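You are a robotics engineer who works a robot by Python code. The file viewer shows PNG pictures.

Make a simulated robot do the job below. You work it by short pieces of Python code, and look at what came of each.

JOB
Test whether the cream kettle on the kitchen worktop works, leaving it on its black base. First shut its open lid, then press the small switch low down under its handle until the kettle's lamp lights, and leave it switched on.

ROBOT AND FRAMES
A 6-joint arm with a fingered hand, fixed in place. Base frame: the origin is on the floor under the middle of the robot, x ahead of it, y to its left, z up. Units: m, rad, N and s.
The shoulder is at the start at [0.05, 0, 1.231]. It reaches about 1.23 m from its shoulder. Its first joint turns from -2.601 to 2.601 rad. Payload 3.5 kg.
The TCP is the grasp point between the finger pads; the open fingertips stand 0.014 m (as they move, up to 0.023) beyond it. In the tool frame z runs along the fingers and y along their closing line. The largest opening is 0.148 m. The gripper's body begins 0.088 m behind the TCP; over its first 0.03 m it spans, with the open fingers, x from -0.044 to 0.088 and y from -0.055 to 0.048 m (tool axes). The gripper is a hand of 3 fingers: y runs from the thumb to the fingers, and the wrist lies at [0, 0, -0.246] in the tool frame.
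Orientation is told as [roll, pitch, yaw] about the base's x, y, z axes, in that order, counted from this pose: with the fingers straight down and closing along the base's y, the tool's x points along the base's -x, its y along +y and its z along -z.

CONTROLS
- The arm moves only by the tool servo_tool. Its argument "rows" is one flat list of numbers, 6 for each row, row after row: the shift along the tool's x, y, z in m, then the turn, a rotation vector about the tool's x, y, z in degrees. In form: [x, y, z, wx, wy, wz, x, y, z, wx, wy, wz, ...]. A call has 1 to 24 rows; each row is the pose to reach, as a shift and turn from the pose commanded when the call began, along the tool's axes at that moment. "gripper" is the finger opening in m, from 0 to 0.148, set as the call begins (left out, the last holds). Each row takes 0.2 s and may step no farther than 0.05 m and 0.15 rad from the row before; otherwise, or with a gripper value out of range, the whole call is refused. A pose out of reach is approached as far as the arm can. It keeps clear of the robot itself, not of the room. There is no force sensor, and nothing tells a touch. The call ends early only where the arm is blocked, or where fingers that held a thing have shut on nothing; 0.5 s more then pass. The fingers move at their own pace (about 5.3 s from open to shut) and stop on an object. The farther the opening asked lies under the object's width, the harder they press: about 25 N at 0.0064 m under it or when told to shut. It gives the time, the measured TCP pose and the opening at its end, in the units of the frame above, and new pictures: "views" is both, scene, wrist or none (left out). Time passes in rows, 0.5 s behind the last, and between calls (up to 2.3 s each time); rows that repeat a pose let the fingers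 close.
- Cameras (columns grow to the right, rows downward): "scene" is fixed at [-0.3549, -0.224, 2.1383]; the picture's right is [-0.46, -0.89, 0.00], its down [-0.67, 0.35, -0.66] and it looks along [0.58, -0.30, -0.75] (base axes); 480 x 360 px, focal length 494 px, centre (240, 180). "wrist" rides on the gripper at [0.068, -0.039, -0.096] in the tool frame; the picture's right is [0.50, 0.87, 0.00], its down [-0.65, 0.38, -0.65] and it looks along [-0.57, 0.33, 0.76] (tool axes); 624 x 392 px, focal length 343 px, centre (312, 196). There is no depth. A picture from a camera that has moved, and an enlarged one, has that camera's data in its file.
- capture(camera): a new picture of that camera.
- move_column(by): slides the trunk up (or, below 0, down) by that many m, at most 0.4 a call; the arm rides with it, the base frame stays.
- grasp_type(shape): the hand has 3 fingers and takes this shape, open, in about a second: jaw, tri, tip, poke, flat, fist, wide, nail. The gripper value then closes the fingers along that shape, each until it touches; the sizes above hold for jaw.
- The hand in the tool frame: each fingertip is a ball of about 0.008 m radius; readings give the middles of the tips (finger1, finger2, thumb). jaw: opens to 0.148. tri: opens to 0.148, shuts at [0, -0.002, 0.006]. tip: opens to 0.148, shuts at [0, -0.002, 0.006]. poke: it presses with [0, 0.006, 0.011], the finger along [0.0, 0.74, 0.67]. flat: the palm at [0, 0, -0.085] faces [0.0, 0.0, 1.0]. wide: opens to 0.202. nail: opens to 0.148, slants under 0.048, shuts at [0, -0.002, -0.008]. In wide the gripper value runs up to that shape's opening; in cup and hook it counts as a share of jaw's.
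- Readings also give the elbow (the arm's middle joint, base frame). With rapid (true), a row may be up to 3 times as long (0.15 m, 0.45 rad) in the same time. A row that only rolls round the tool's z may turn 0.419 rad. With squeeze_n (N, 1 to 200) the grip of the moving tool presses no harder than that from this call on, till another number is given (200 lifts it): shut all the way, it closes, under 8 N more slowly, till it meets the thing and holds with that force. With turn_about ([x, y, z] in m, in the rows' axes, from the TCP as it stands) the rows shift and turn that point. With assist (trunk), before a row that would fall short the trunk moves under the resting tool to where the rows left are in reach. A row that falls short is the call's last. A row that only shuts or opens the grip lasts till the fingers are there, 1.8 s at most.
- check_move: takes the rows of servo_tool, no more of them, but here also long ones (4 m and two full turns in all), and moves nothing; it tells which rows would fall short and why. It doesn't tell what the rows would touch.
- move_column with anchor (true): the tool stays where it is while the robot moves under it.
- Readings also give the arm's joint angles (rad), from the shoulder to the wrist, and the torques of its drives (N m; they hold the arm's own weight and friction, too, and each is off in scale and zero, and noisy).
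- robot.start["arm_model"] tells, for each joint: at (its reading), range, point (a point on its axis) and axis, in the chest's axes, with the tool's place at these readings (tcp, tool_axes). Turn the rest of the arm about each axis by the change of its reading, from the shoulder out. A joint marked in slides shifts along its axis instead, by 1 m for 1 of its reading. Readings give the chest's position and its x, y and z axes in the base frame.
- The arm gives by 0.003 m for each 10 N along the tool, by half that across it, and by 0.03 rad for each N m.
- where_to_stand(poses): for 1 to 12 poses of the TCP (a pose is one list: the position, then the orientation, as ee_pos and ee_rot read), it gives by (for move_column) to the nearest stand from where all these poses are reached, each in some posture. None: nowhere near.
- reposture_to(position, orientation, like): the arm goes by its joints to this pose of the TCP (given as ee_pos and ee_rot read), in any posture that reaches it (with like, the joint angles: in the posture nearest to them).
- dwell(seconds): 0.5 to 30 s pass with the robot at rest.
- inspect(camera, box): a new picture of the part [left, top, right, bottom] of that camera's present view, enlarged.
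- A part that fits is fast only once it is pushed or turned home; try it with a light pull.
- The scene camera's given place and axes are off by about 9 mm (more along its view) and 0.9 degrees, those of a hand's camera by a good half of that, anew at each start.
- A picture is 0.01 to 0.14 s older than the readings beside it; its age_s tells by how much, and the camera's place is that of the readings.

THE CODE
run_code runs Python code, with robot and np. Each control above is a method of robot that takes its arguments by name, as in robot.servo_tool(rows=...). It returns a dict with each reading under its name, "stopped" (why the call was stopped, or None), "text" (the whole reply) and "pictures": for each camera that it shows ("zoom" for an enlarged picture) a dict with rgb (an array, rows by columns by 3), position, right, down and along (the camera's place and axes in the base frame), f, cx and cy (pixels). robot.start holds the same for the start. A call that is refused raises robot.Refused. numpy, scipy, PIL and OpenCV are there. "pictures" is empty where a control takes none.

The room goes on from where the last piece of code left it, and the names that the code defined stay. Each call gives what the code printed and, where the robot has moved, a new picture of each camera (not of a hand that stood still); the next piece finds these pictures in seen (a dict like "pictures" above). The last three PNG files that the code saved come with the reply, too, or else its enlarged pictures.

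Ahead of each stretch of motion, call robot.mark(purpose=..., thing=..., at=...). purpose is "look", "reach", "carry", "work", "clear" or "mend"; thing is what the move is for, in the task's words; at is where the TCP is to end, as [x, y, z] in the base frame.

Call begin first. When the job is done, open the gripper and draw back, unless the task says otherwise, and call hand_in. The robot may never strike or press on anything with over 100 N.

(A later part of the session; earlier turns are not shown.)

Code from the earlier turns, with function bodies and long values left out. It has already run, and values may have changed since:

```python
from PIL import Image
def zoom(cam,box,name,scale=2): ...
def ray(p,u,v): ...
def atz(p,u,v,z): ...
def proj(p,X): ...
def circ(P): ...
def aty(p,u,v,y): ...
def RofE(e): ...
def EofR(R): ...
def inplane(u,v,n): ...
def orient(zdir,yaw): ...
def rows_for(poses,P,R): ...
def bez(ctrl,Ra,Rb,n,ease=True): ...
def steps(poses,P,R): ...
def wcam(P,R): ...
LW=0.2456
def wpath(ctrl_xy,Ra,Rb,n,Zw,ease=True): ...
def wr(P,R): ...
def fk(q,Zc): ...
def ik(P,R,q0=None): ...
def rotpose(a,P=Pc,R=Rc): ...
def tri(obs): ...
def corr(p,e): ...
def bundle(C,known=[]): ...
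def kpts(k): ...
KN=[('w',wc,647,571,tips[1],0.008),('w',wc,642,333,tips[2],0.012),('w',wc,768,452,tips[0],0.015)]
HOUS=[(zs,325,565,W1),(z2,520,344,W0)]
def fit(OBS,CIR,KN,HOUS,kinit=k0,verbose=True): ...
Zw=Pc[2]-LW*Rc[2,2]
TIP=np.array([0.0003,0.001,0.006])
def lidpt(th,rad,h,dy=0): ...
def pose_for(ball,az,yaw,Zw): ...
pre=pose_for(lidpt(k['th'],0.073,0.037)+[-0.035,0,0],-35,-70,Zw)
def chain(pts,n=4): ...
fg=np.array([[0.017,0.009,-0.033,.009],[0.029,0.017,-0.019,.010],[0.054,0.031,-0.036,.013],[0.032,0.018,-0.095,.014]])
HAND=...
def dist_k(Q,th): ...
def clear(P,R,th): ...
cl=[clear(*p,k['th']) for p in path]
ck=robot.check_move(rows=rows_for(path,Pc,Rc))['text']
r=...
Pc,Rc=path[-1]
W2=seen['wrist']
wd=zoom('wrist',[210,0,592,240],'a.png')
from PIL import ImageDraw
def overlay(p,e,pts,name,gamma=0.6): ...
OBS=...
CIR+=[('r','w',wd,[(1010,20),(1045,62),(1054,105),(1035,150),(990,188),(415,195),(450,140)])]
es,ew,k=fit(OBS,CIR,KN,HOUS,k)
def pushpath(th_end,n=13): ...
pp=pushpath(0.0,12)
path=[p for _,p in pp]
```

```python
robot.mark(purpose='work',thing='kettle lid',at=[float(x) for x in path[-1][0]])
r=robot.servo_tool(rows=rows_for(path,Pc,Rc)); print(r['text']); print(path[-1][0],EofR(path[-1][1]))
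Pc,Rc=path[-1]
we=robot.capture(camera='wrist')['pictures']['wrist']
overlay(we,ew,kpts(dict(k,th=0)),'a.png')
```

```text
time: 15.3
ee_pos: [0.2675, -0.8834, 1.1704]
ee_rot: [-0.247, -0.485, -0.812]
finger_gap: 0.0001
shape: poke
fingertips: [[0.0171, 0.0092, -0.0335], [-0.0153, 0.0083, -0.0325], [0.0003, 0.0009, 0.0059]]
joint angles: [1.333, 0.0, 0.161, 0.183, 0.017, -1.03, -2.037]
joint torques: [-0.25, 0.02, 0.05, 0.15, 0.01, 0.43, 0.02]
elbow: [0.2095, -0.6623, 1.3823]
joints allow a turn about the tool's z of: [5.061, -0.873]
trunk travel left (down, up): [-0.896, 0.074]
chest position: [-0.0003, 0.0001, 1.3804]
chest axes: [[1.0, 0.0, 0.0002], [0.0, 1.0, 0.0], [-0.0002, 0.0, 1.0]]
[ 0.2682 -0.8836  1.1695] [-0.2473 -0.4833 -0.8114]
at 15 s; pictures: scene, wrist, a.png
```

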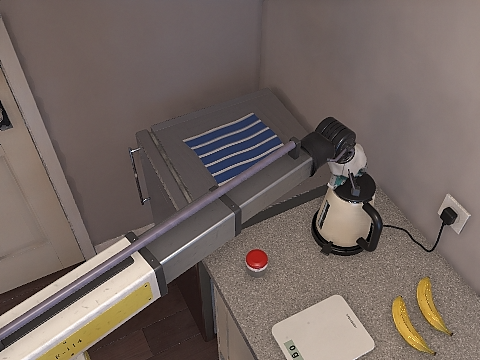

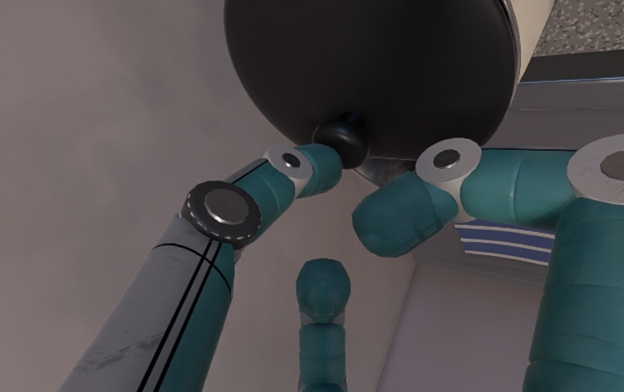

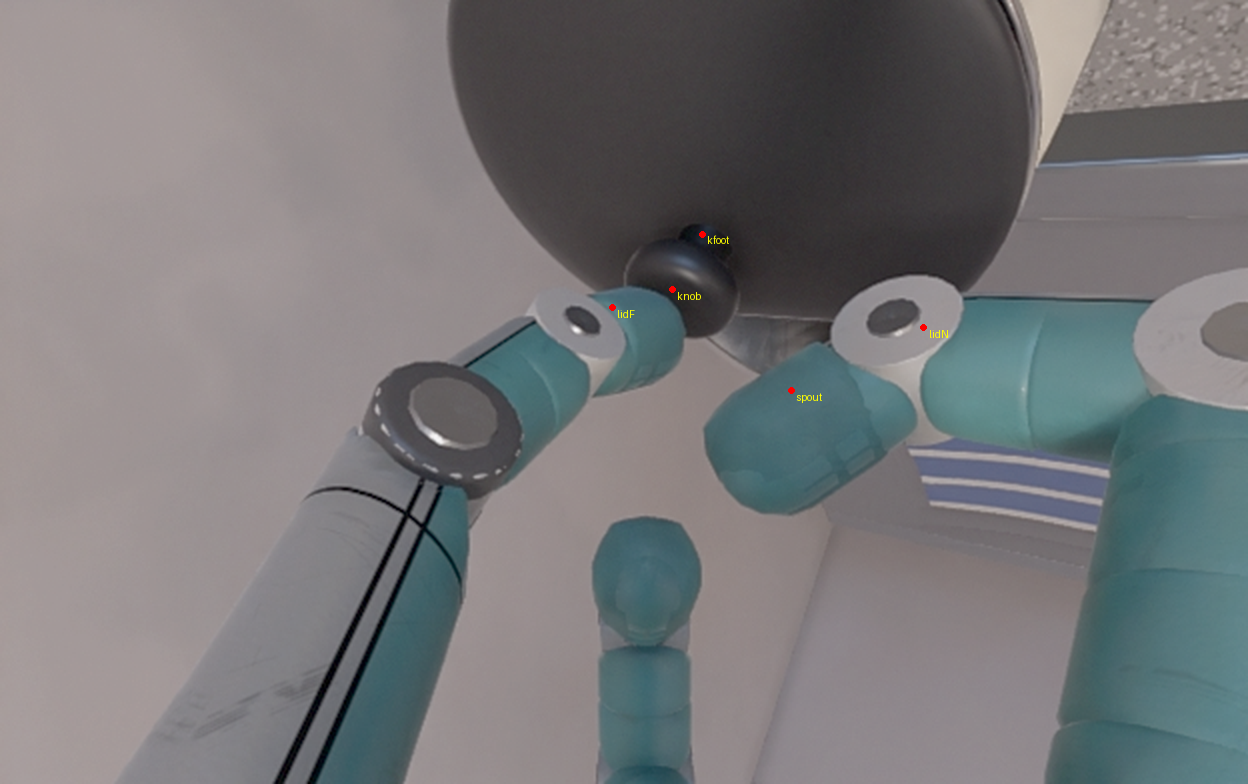

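```python
zu=zoom('scene',[315,160,395,220],'b.png')
b0=Pc+Rc@TIP
path=[pose_for(b0+[0.0005*i,0,-d],-75,-50,Zw-0.0003*i) for i,d in enumerate((0.002,0.004,0.0055),1)]
print(robot.check_move(rows=rows_for(path,Pc,Rc))['text'])
robot.mark(purpose='work',thing='kettle lid',at=[float(x) for x in path[-1][0]])
r=robot.servo_tool(rows=rows_for(path,Pc,Rc)); print(r['text']); print(path[-1][0],EofR(path[-1][1]))
Pc,Rc=path[-1]
wf=robot.capture(camera='wrist')['pictures']['wrist']
overlay(wf,ew,kpts(dict(k,th=0)),'a.png')
zv=zoom('scene',[315,160,395,220],'c.png')
```

```text
b.png 2967.3 -450.0 120.0 (360, 480, 3)
every row is in reach
fingertips at the last pose, as now bent (base frame): [[0.263, -0.851, 1.184], [0.283, -0.874, 1.198], [0.271, -0.887, 1.159]]
time: 16.1
ee_pos: [0.268, -0.8843, 1.1674]
ee_rot: [-0.233, -0.454, -0.82]
finger_gap: 0.0001
shape: poke
fingertips: [[0.0171, 0.0092, -0.0335], [-0.0153, 0.0083, -0.0325], [0.0003, 0.0009, 0.0059]]
joint angles: [1.33, 0.0, 0.166, 0.187, 0.009, -1.066, -2.032]
joint torques: [-1.45, 0.02, -4.3, -1.94, 0.26, -1.78, 0.02]
elbow: [0.2131, -0.6734, 1.3833]
joints allow a turn about the tool's z of: [4.887, -0.873]
trunk travel left (down, up): [-0.896, 0.074]
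chest position: [-0.0005, 0.001, 1.3819]
chest axes: [[1.0, -0.0003, 0.0005], [0.0003, 1.0, -0.0008], [-0.0005, 0.0008, 1.0]]
[ 0.2698 -0.8838  1.164 ] [-0.2276 -0.4508 -0.8203]
c.png 2967.3 -450.0 120.0 (360, 480, 3)
at 16 s; pictures: scene, wrist, b.png, a.png, c.png
```

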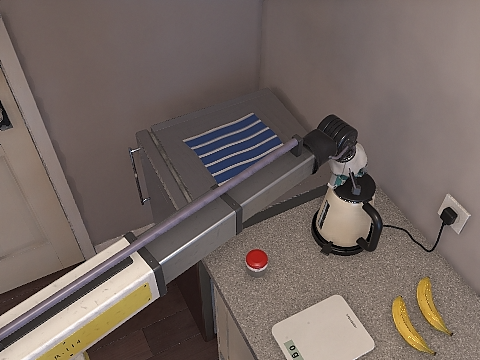

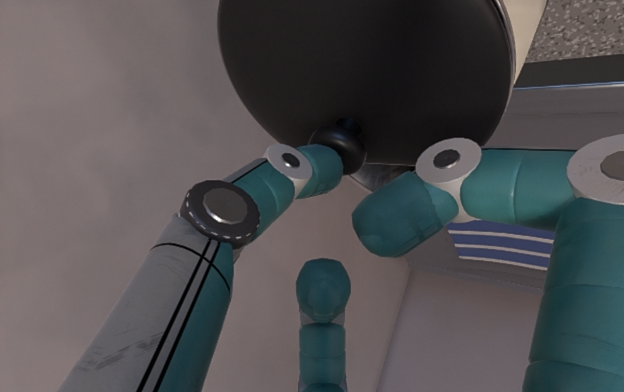

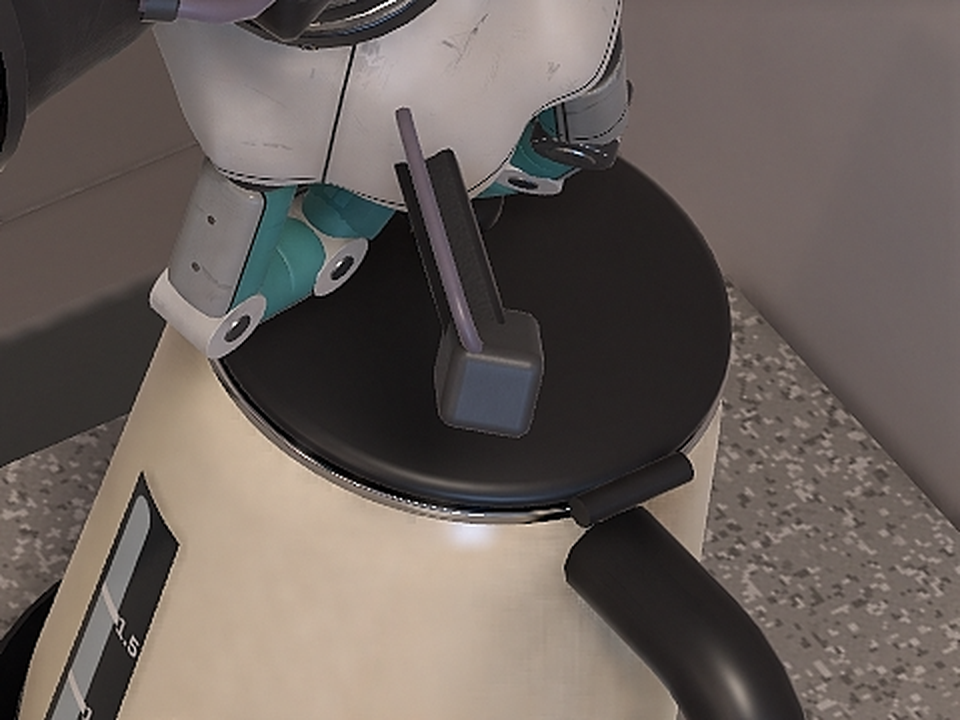

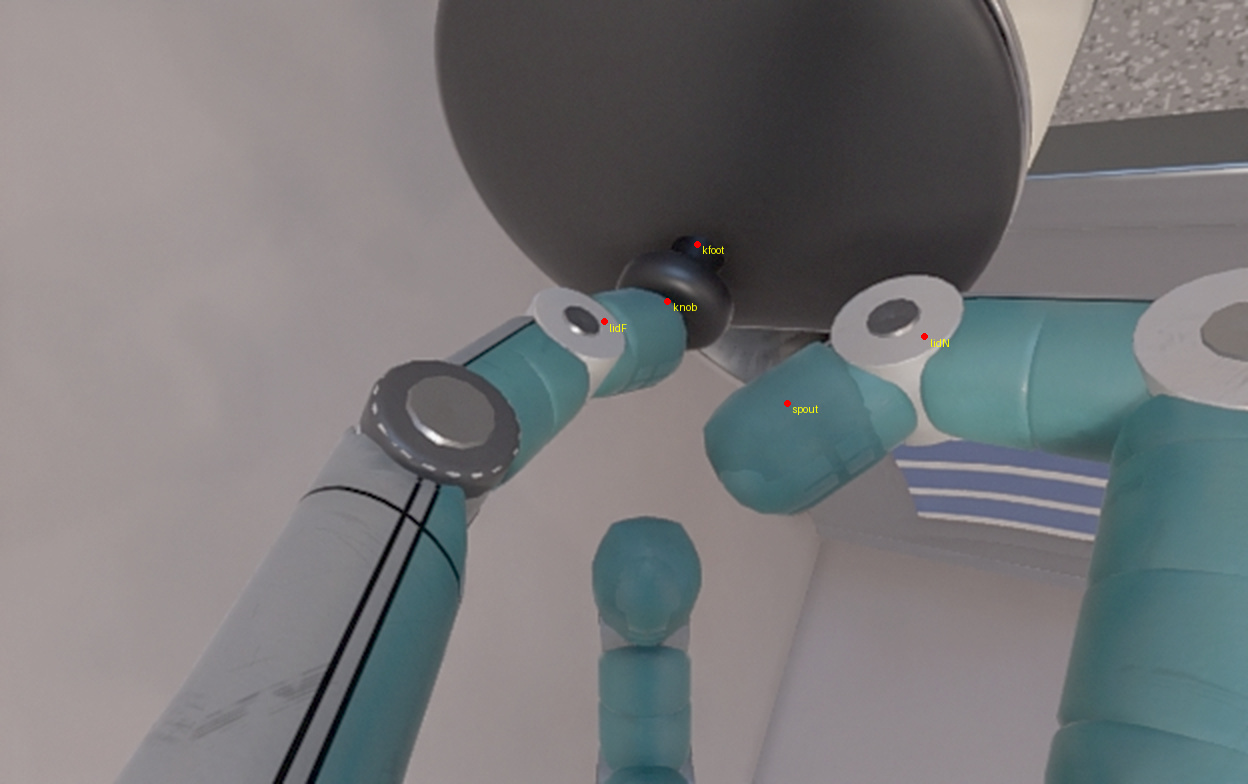

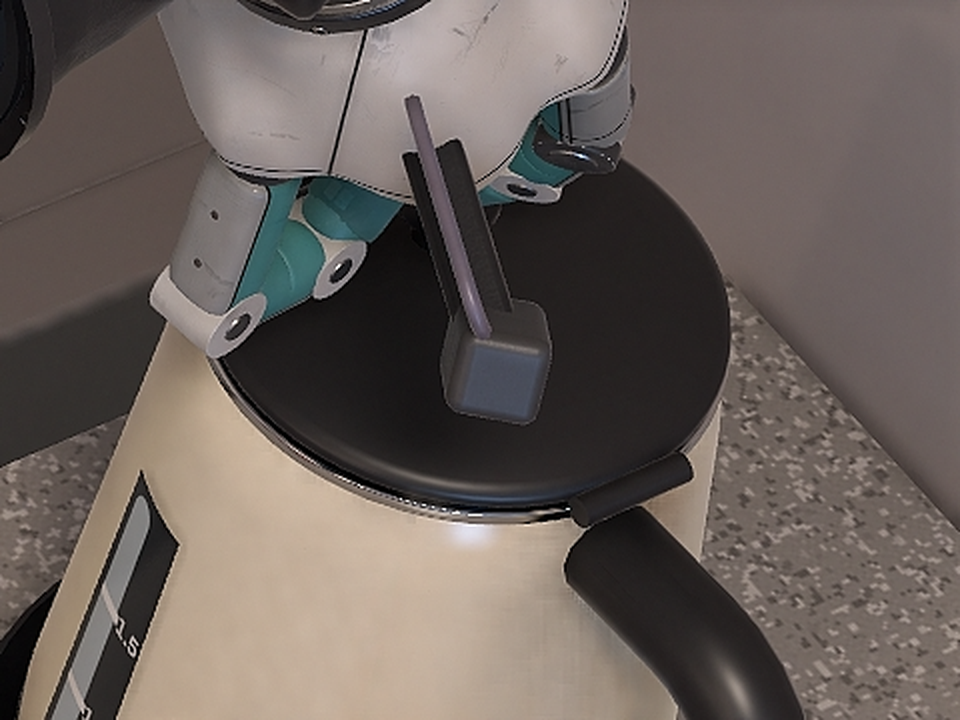

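```python
OBS_shut=[]
er=np.array([np.cos(k['phi']),np.sin(k['phi']),0])
pad=np.array([k['cx'],k['cy'],k['H']+k['hp1']])+er*0.113; print(pad)
def ori(t,az,yaw):
    t=np.radians(t); return orient([np.sin(t)*np.cos(np.radians(az)),np.sin(t)*np.sin(np.radians(az)),-np.cos(t)],yaw)
for t,az,yw in [(30,-60,-30),(25,-60,-30),(25,-60,-15),(30,-60,-10),(20,-60,-15),(30,-60,-45),(30,-50,-30),(28,-55,-20)]:
    Rk=ori(t,az,yw); P=pad+[0,0,0.008-0.01]-Rk@TIP
    print(t,az,yw,ik(P,Rk),clear(P,Rk,0),min(clear(P+[0,0,d],Rk,0)[0] for d in np.arange(0,0.22,0.02)))
    print('    ',proj(wcam(P+[0,0,0.05],Rk),pad).round(),proj(wcam(P+[0,0,0.2],Rk),pad).round())
```

```text
[ 0.2023 -0.7882  0.953 ]
30 -60 -30 [ 1.4405  0.123   0.2176 -1.0908 -2.5412  1.1692] [(0.028, 'thumb', 'body'), (0.029, 'f2', 'body'), (0.03, 'f1', 'top')] (0.028, 'thumb', 'body')
     [[357.  97.]] [[441. -42.]]
25 -60 -30 [ 1.4299  0.132   0.1723 -1.1679 -2.5124  1.1793] [(0.026, 'f2', 'body'), (0.027, 'thumb', 'body'), (0.036, 'f1', 'top')] (0.026, 'f2', 'body')
     [[350.  99.]] [[416. -30.]]
25 -60 -15 [ 1.4295  0.132   0.1721 -1.1679 -2.7738  1.1794] [(0.025, 'thumb', 'body'), (0.034, 'f2', 'body'), (0.036, 'f1', 'top')] (0.025, 'thumb', 'body')
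     [[353. 109.]] [[422.   2.]]
30 -60 -10 [ 1.44    0.123   0.2174 -1.0906 -2.8897  1.1693] [(0.025, 'thumb', 'body'), (0.032, 'f1', 'top'), (0.038, 'f2', 'body')] (0.025, 'thumb', 'body')
     [[362. 113.]] [[446.  12.]]
20 -60 -15 [ 1.4191  0.1415  0.1314 -1.2465 -2.7496  1.1877] [(0.024, 'thumb', 'body'), (0.031, 'f2', 'body'), (0.036, 'palm', 'body')] (0.024, 'thumb', 'body')
     [[345. 110.]] [[398.   7.]]
30 -60 -45 [ 1.4408  0.1229  0.2178 -1.0908 -2.2798  1.1691] [(0.019, 'f2', 'body'), (0.03, 'thumb', 'body'), (0.031, 'f1', 'top')] (0.019, 'f2', 'body')
     [[350.  87.]] [[424. -82.]]
30 -50 -30 [ 1.4685  0.1282  0.3132 -1.1441 -2.5841  1.1692] [(0.027, 'thumb', 'body'), (0.029, 'f2', 'body'), (0.03, 'f1', 'top')] (0.027, 'thumb', 'body')
     [[353.  90.]] [[431. -69.]]
28 -55 -20 [ 1.4494  0.1288  0.2449 -1.1436 -2.7246  1.1735] [(0.026, 'thumb', 'body'), (0.032, 'f1', 'top'), (0.033, 'f2', 'body')] (0.026, 'thumb', 'body')
     [[356. 102.]] [[434. -25.]]
at 16 s; pictures: none, as the robot has not moved
```

```python
Rs=ori(30,-60,-28); Ps=pad-Rs@TIP
b0=Pc+Rc@TIP
fs=[0.01,0.07,0.2,0.36,0.52,0.68,0.83,0.95,1.0]; ts=[31,33,34,34,33.5,32.5,31.3,30.4,30]
path=[]
for f,t in zip(fs,ts):
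    Rk=ori(t,-75+15*f,-50+22*f); p=b0+(pad-b0)*f-Rk@TIP; p[2]=Zw-0.0004+LW*Rk[2,2]; path.append((p,Rk))
for p in path: print(p[0],clear(*p,0)[:2])
ck=robot.check_move(rows=rows_for(path,Pc,Rc))['text']; print(steps(path,Pc,Rc),ck)
if ck.startswith('every'):
    robot.mark(purpose='reach',thing='kettle switch',at=[float(Ps[0]),float(Ps[1]),float(Ps[2]+0.008+0.03)])
    r=robot.servo_tool(rows=rows_for(path,Pc,Rc),views='wrist'); print(r['text']); W3=r['pictures']['wrist']
    if 'out of reach' not in r['text'] and not r['stopped'] and np.linalg.norm(np.array(r['ee_pos'])-path[-1][0])<0.006:
        Pc,Rc=path[-1]
        by=round(float(Ps[2]+0.008+0.03-Pc[2]),3)
        r=robot.move_column(by=by); print(by,r['text']); Pc=Pc+[0,0,by]; Zw+=by
        W4=robot.capture(camera='wrist')['pictures']['wrist']
        overlay(W3,ew,kpts(dict(k,th=0)),'a.png'); overlay(W4,ew,kpts(dict(k,th=0)),'b.png')
```

```text
[ 0.269  -0.8826  1.1694] [(0.009, 'thumb', 'knob'), (0.023, 'f1', 'lid')]
[ 0.2648 -0.8766  1.1739] [(0.015, 'thumb', 'knob'), (0.027, 'f1', 'lid')]
[ 0.2558 -0.8639  1.1763] [(0.023, 'thumb', 'knob'), (0.031, 'f1', 'lid')]
[ 0.2447 -0.8483  1.1763] [(0.036, 'f1', 'lid'), (0.036, 'thumb', 'knob')]
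[ 0.2336 -0.8328  1.1751] [(0.04, 'thumb', 'lid'), (0.046, 'f1', 'lid')]
[ 0.2226 -0.8174  1.1728] [(0.041, 'thumb', 'lid'), (0.048, 'thumb', 'body')]
[ 0.2122 -0.8029  1.1701] [(0.047, 'thumb', 'lid'), (0.053, 'thumb', 'body')]
[ 0.204  -0.7914  1.1681] [(0.055, 'thumb', 'lid'), (0.059, 'thumb', 'body')]
[ 0.2005 -0.7866  1.1672] [(0.059, 'thumb', 'lid'), (0.063, 'thumb', 'body')]
(np.float64(0.019126801047281004), 0.06176324866020067) every row is in reach
fingertips at the last pose, as now bent (base frame): [[0.183, -0.758, 1.186], [0.21, -0.771, 1.2], [0.202, -0.789, 1.163]]
time: 18.3
ee_pos: [0.2, -0.7867, 1.1686]
ee_rot: [-0.296, -0.437, -0.425]
finger_gap: 0.0001
shape: poke
fingertips: [[0.0171, 0.0092, -0.0335], [-0.0153, 0.0083, -0.0325], [0.0003, 0.0009, 0.0059]]
joint angles: [1.442, 0.0, 0.112, 0.133, 0.216, -1.091, -2.574]
joint torques: [0.21, 0.04, 0.23, 0.15, 0.1, 0.37, 0.02]
elbow: [0.1239, -0.5761, 1.3807]
joints allow a turn about the tool's z of: [5.585, -0.349]
trunk travel left (down, up): [-0.896, 0.074]
chest position: [0.0009, -0.0008, 1.381]
chest axes: [[1.0, 0.0, 0.0], [0.0, 1.0, 0.0002], [0.0, -0.0002, 1.0]]
-0.171 time: 20.8
ee_pos: [0.2007, -0.7861, 0.9976]
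ee_rot: [-0.299, -0.44, -0.424]
finger_gap: 0.0001
shape: poke
fingertips: [[0.0171, 0.0092, -0.0335], [-0.0153, 0.0083, -0.0325], [0.0003, 0.0009, 0.0059]]
joint angles: [1.44, 0.0, 0.112, 0.133, 0.216, -1.087, -2.573]
joint torques: [-0.29, 0.02, 0.34, 0.21, 0.12, 0.35, 0.02]
elbow: [0.1244, -0.5809, 1.2099]
trunk travel left (down, up): [-0.725, 0.245]
chest position: [-0.0001, -0.0002, 1.2103]
chest axes: [[1.0, 0.0, 0.0], [0.0, 1.0, 0.0001], [0.0, -0.0001, 1.0]]
at 21 s; pictures: scene, wrist, a.png, b.png
```

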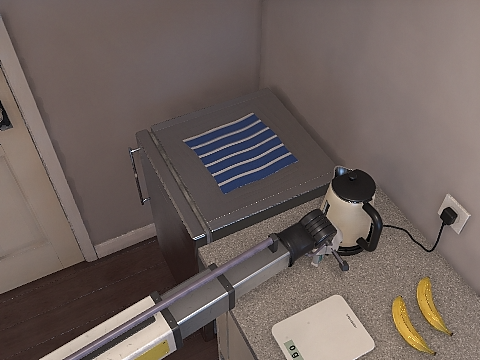

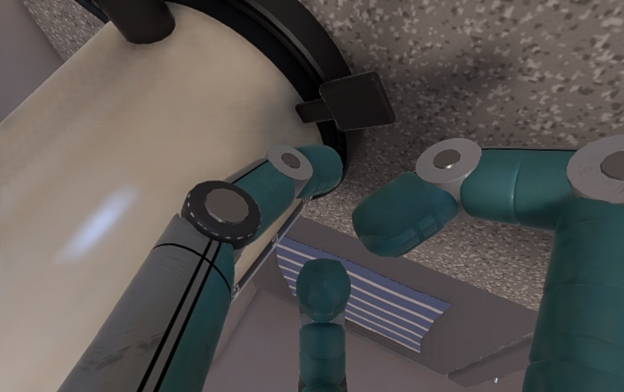

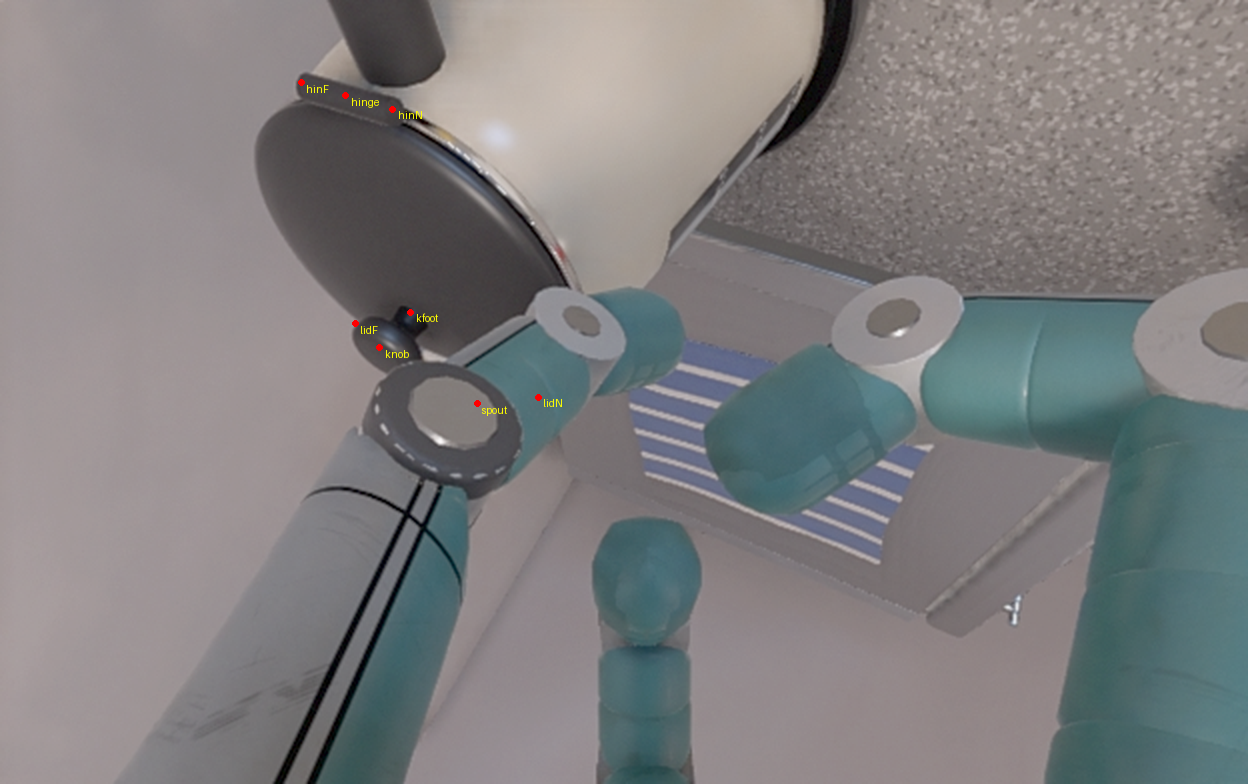

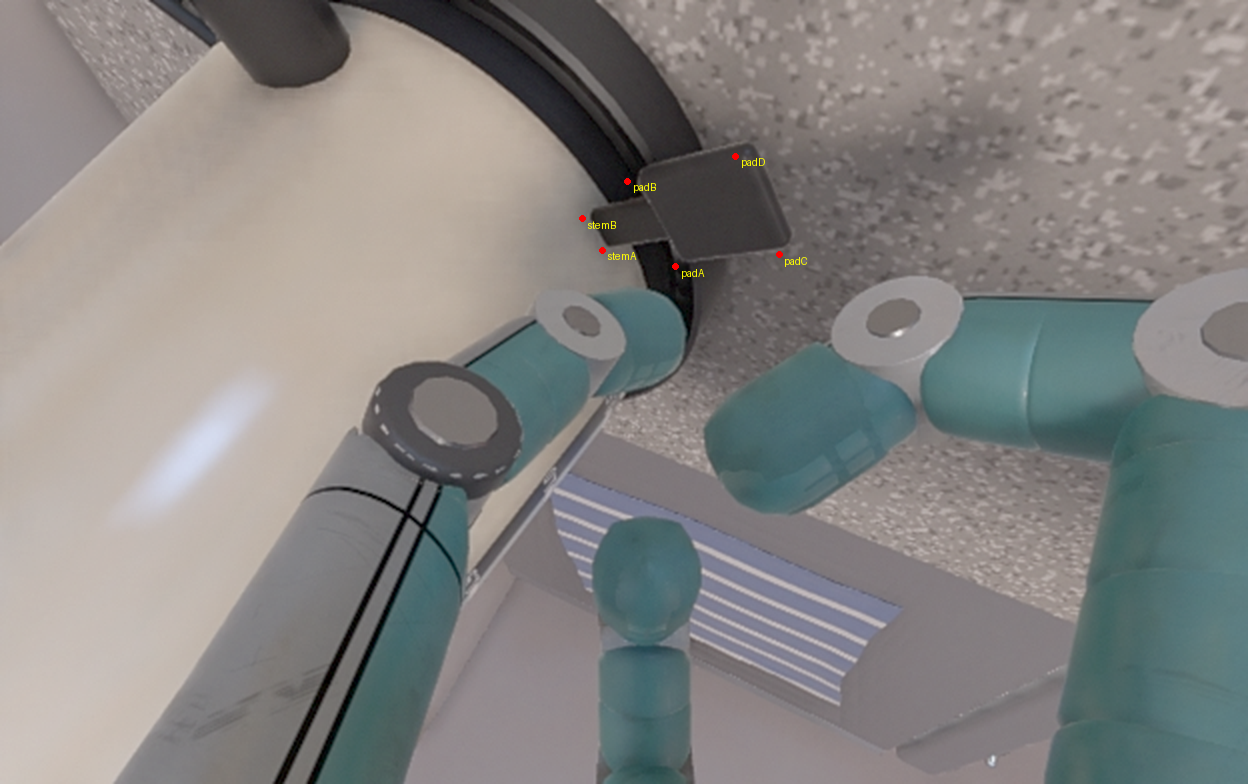

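```python
OBS+=[('stemA','w',W4,607,247),('stemB','w',W4,590,211),('padA','w',W4,680,264),('padB','w',W4,636,170),('padC','w',W4,789,245),('padD','w',W4,746,145),('hinF','w',W3,302,84),('hinN','w',W3,397,112)]
CIR+=[('k','w',W4,[(360,8),(420,33),(480,70),(540,122),(590,180),(641,270)]),('b','w',W4,[(600,5),(645,55),(680,105),(698,143)])]
es,ew,k=fit(OBS,CIR,KN,HOUS,k)
kp=kpts(k); padc=np.mean([kp[n] for n in('padA','padB','padC','padD')],0)
print('pad centre',padc,'ball',np.array(r['ee_pos'])+RofE(r['ee_rot'])@TIP,'cmd',Pc+Rc@TIP)
wg=zoom('wrist',[260,40,440,153],'a.png'); overlay(wg,ew,kp,'a.png')
zw=zoom('scene',[285,160,405,280],'b.png')
```

```text
cost 16.534594961703927 186 es [-0.0031  0.0009 -0.0048 -0.0104  0.0028 -0.009 ] ew [-0.0028  0.0029 -0.0002  0.0035  0.001   0.002 ]
cx=0.2585±0.0014, cy=-0.8858±0.0010, H=0.9123±0.0024, rb=0.0900±0.0011, hb=0.0307±0.0022, rk=0.0784±0.0008, hr=0.2092±0.0021, rr=0.0604±0.0005, psi=0.0050±0.0107, dh=0.0617±0.0009, hh=0.2143±0.0022, th=1.3866±0.0085, Ll=0.1031±0.0009, wl=0.0410±0.0006, rkn=0.0724±0.0009, hkn=0.0248±0.0011, phi=2.0955±0.0070, hs=0.0369±0.0022, ws=0.0052±0.0004, rs=0.0769±0.0011, rp0=0.0964±0.0014, rp1=0.1250±0.0013, wp=0.0128±0.0003, hp0=0.0372±0.0024, hp1=0.0369±0.0025, rsp=0.0830±0.0031, hsp=0.2081±0.0034, coff=0.0148±0.0041, whin=0.0147±0.0004
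hinge [ 0.1969 -0.8861  1.1266]
hinN [ 0.1968 -0.8714  1.1266]
hinF [ 0.1969 -0.9008  1.1266]
lidN [ 0.2126 -0.845   1.2285]
lidF [ 0.213  -0.927   1.2285]
knob [ 0.1858 -0.8861  1.2023]
kfoot [ 0.2023 -0.886   1.1992]
spout [ 0.3415 -0.8854  1.1204]
stemA [ 0.2245 -0.8166  0.9492]
stemB [ 0.2155 -0.8218  0.9492]
padA [ 0.2213 -0.796   0.9495]
padB [ 0.1992 -0.8087  0.9495]
padC [ 0.2069 -0.7712  0.9492]
padD [ 0.1848 -0.784   0.9492]
pad centre [ 0.2031 -0.79    0.9494] ball [ 0.2025 -0.7878  0.992 ] cmd [ 0.2023 -0.7882  0.9906]
a.png 1187.6 180.3 540.9 (392, 624, 3)
b.png 1483.6 -75.0 60.0 (360, 480, 3)
at 21 s; pictures: a.png, b.png
```

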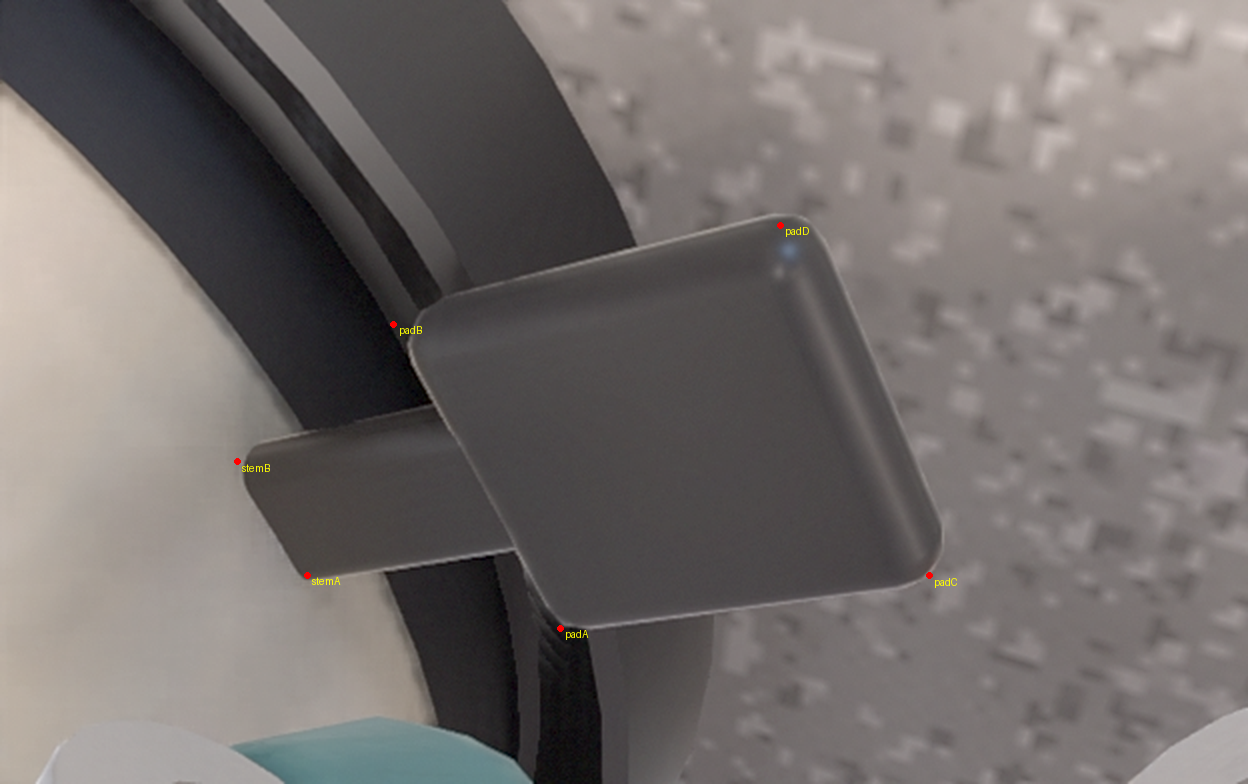

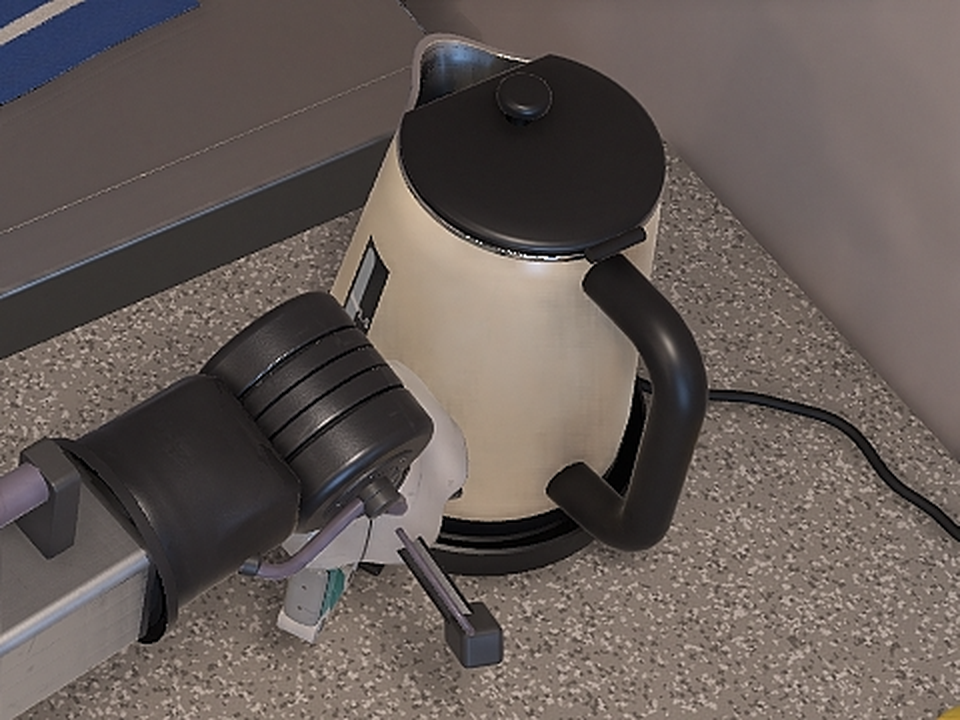

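```python
by=-0.039
robot.mark(purpose='work',thing='kettle switch',at=[float(x) for x in Pc+[0,0,by]])
r=robot.move_column(by=by); print(r['text']); Pc=Pc+[0,0,by]; Zw+=by
wh=zoom('wrist',[220,70,420,196],'a.png'); overlay(wh,ew,kp,'a.png')
zx=zoom('scene',[285,160,405,280],'b.png')
```

```text
time: 21.9
ee_pos: [0.2017, -0.7853, 0.9564]
ee_rot: [-0.298, -0.443, -0.425]
finger_gap: 0.0001
shape: poke
fingertips: [[0.0171, 0.0092, -0.0335], [-0.0153, 0.0083, -0.0325], [0.0003, 0.0009, 0.0059]]
joint angles: [1.44, 0.0, 0.112, 0.133, 0.218, -1.087, -2.574]
joint torques: [0.25, 0.03, -0.43, 0.09, 0.15, 0.5, -0.03]
elbow: [0.1269, -0.5771, 1.1691]
trunk travel left (down, up): [-0.686, 0.284]
chest position: [-0.0013, 0.0005, 1.1698]
chest axes: [[1.0, 0.0, 0.0], [0.0, 1.0, 0.0001], [0.0, -0.0001, 1.0]]
a.png 1065.8 287.1 392.0 (392, 624, 3)
b.png 1483.6 -75.0 60.0 (360, 480, 3)
at 22 s; pictures: scene, wrist, a.png, b.png
```

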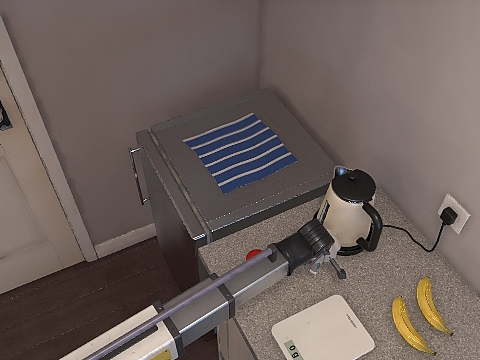

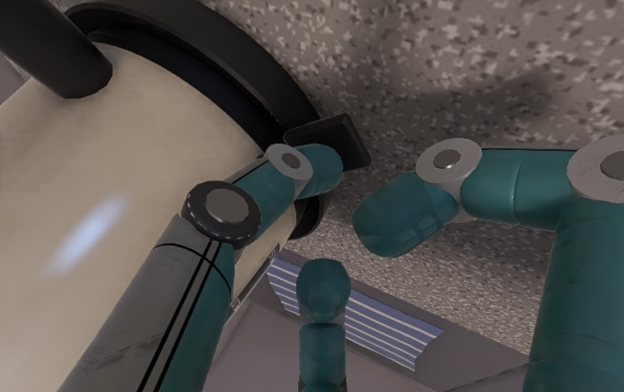

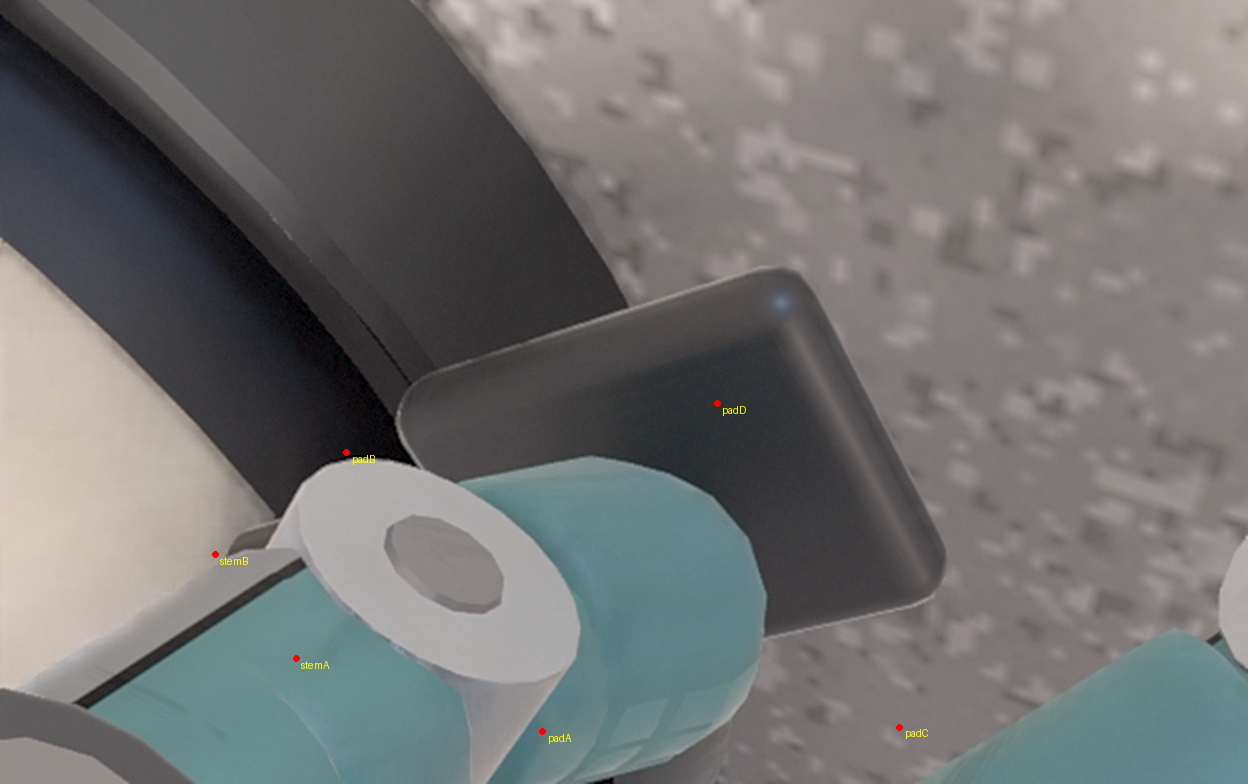

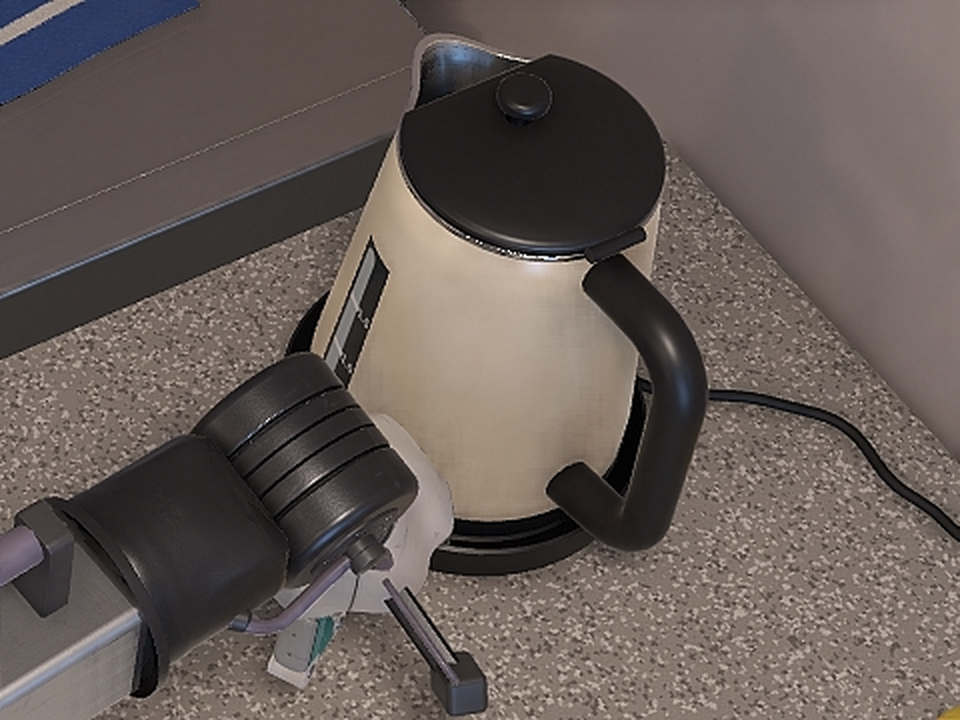

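```python
b0=Pc+Rc@TIP; Zw=Pc[2]-LW*Rc[2,2]
path=[pose_for(b0+[0,0,-d]-er*d*0.3,-60,-28,Zw) for d in (0.0018,0.0035)]
ck=robot.check_move(rows=rows_for(path,Pc,Rc))['text']; print(ck)
robot.mark(purpose='work',thing='kettle switch',at=[float(x) for x in path[-1][0]])
r=robot.servo_tool(rows=rows_for(path,Pc,Rc)); print(r['text']); Pc,Rc=path[-1]; print(Pc)
wh=zoom('wrist',[220,70,420,196],'a.png'); overlay(wh,ew,kp,'a.png')
zx=zoom('scene',[285,160,405,280],'b.png')
```

```text
every row is in reach
fingertips at the last pose, as now bent (base frame): [[0.184, -0.759, 0.974], [0.211, -0.772, 0.987], [0.203, -0.789, 0.949]]
time: 22.6
ee_pos: [0.2016, -0.7867, 0.9548]
ee_rot: [-0.281, -0.414, -0.43]
finger_gap: 0.0001
shape: poke
fingertips: [[0.0171, 0.0092, -0.0335], [-0.0153, 0.0083, -0.0325], [-0.0001, 0.0011, 0.0046]]
joint angles: [1.436, 0.0, 0.115, 0.136, 0.201, -1.114, -2.562]
joint torques: [-0.36, 0.05, -1.81, -0.91, -0.19, -0.98, 0.02]
elbow: [0.1286, -0.5871, 1.1735]
joints allow a turn about the tool's z of: [5.585, -0.349]
trunk travel left (down, up): [-0.686, 0.284]
chest position: [-0.0006, 0.0013, 1.1696]
chest axes: [[1.0, 0.0, 0.0003], [0.0, 1.0, -0.0007], [-0.0003, 0.0007, 1.0]]
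[ 0.2012 -0.7876  0.9538]
a.png 1065.8 287.1 392.0 (392, 624, 3)
b.png 1483.6 -75.0 60.0 (360, 480, 3)
at 23 s; pictures: scene, wrist, a.png, b.png
```

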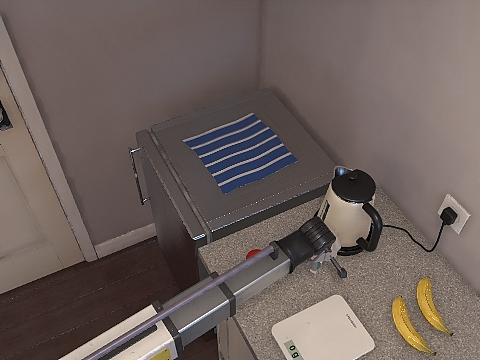

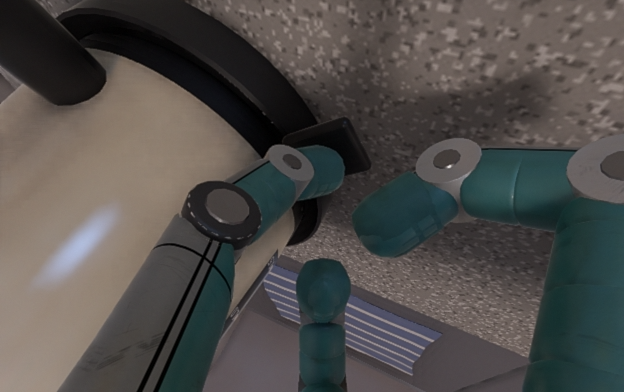

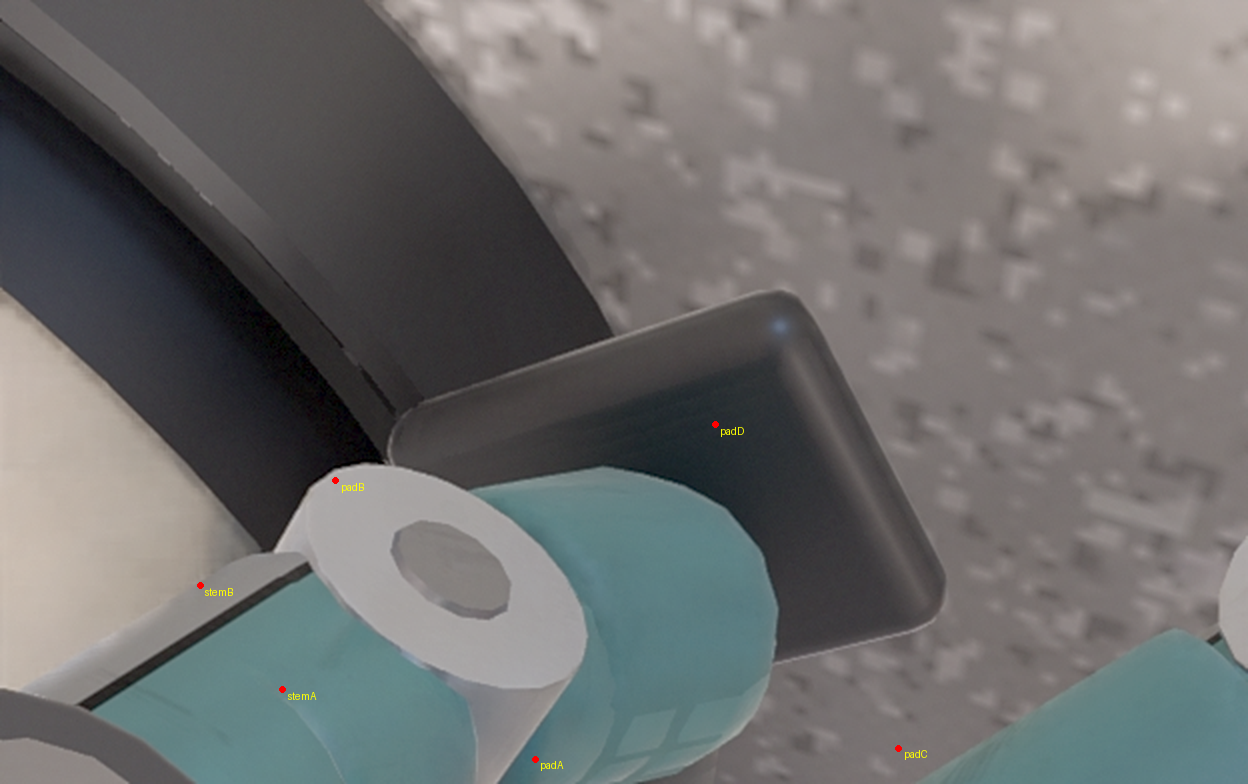

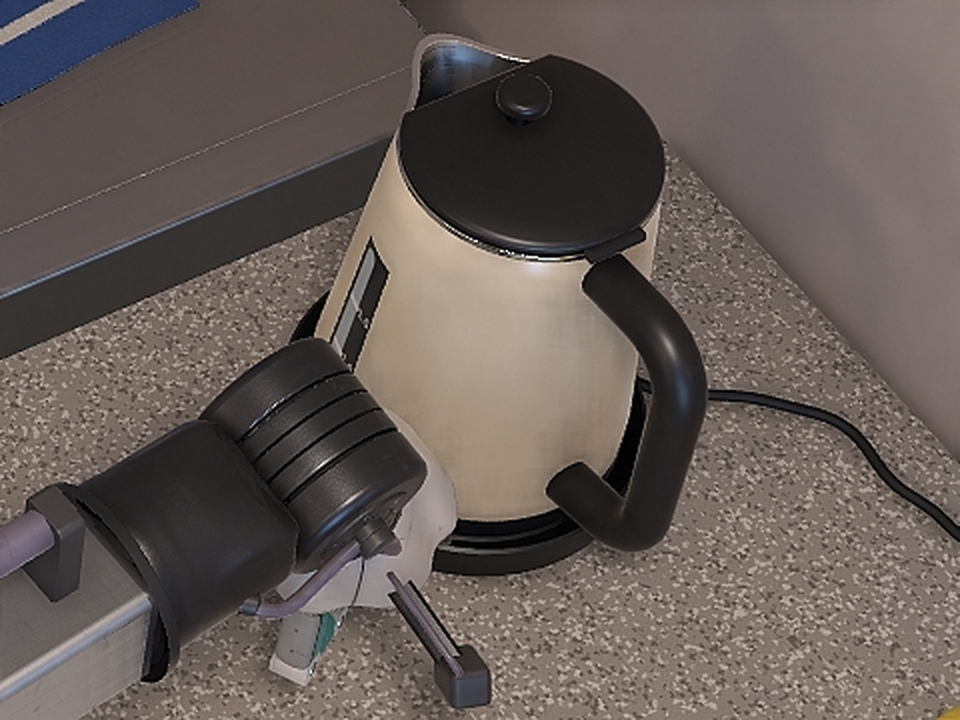

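```python
zy=zoom('scene',[305,205,385,265],'a.png')
zz=zoom('scene',[305,180,385,240],'b.png')
d=np.abs(zx['rgb'].astype(int)-zw['rgb'].astype(int))
Image.fromarray(np.clip(d*5,0,255).astype('uint8')).resize((960,720)).save('c.png')
```

```text
a.png 2967.3 -390.0 -150.0 (360, 480, 3)
b.png 2967.3 -390.0 0.0 (360, 480, 3)
at 23 s; pictures: a.png, b.png, c.png
```

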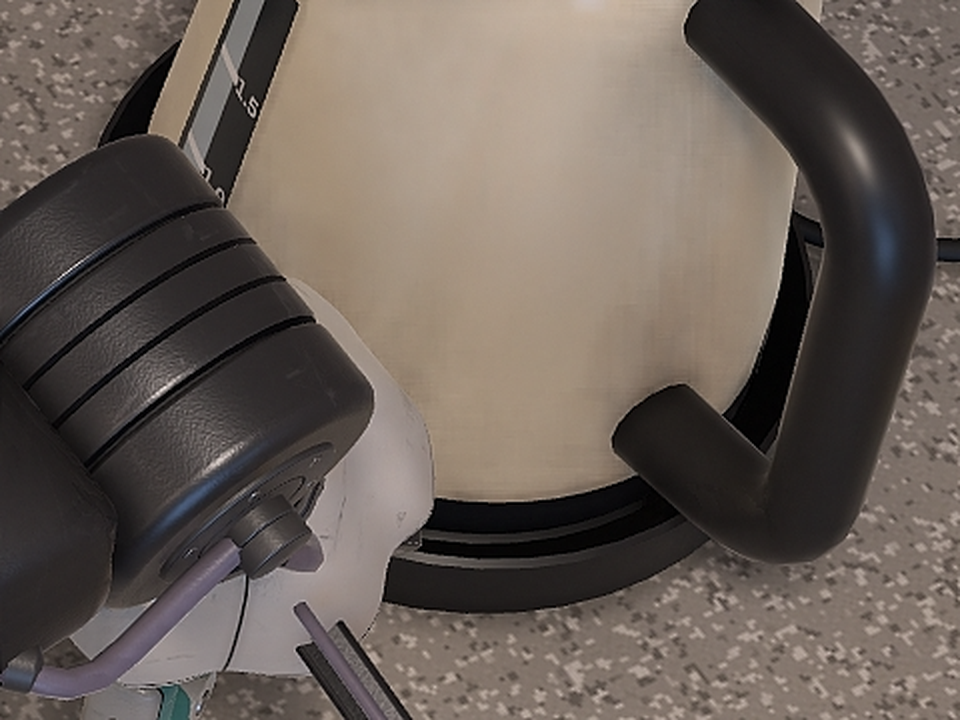

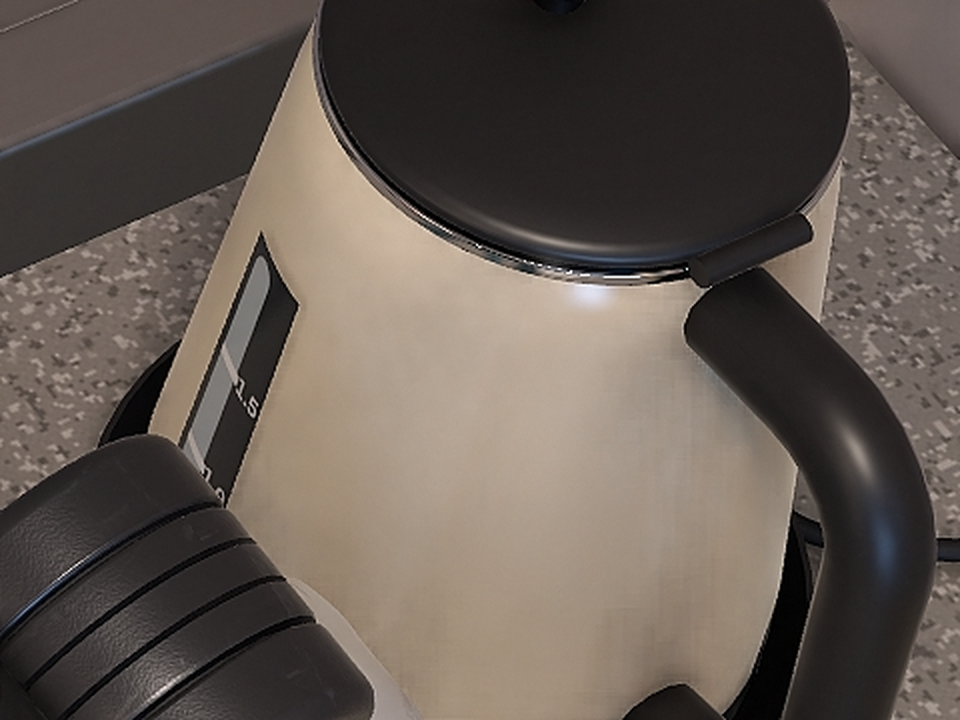

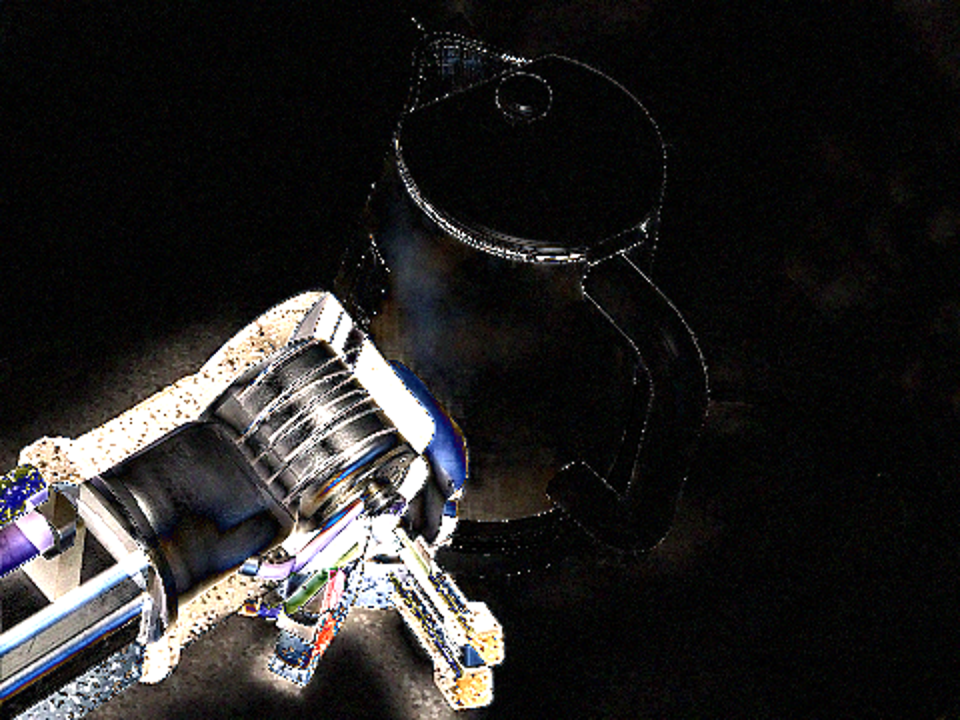

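```python
by=0.06
robot.mark(purpose='clear',thing='kettle switch',at=[float(x) for x in Pc+[0,0,by]])
r=robot.move_column(by=by); print(r['text']); Pc=Pc+[0,0,by]; Zw+=by
wi=zoom('wrist',[240,20,460,158],'a.png'); overlay(wi,ew,kp,'a.png')
zx=zoom('scene',[285,160,405,280],'b.png')
```

```text
time: 23.9
ee_pos: [0.2005, -0.7878, 1.0144]
ee_rot: [-0.278, -0.412, -0.433]
finger_gap: 0.0001
shape: poke
fingertips: [[0.0171, 0.0092, -0.0335], [-0.0153, 0.0083, -0.0325], [0.0003, -0.0002, 0.0069]]
joint angles: [1.435, 0.0, 0.115, 0.136, 0.199, -1.117, -2.562]
joint torques: [0.19, 0.01, -0.27, -0.12, 0.16, 0.48, -0.02]
elbow: [0.128, -0.5879, 1.2321]
trunk travel left (down, up): [-0.746, 0.224]
chest position: [-0.0009, -0.0003, 1.2318]
chest axes: [[1.0, 0.0, 0.0], [0.0, 1.0, 0.0001], [0.0, -0.0001, 1.0]]
a.png 971.6 204.2 499.5 (392, 624, 3)
b.png 1483.6 -75.0 60.0 (360, 480, 3)
at 24 s; pictures: scene, wrist, a.png, b.png
```

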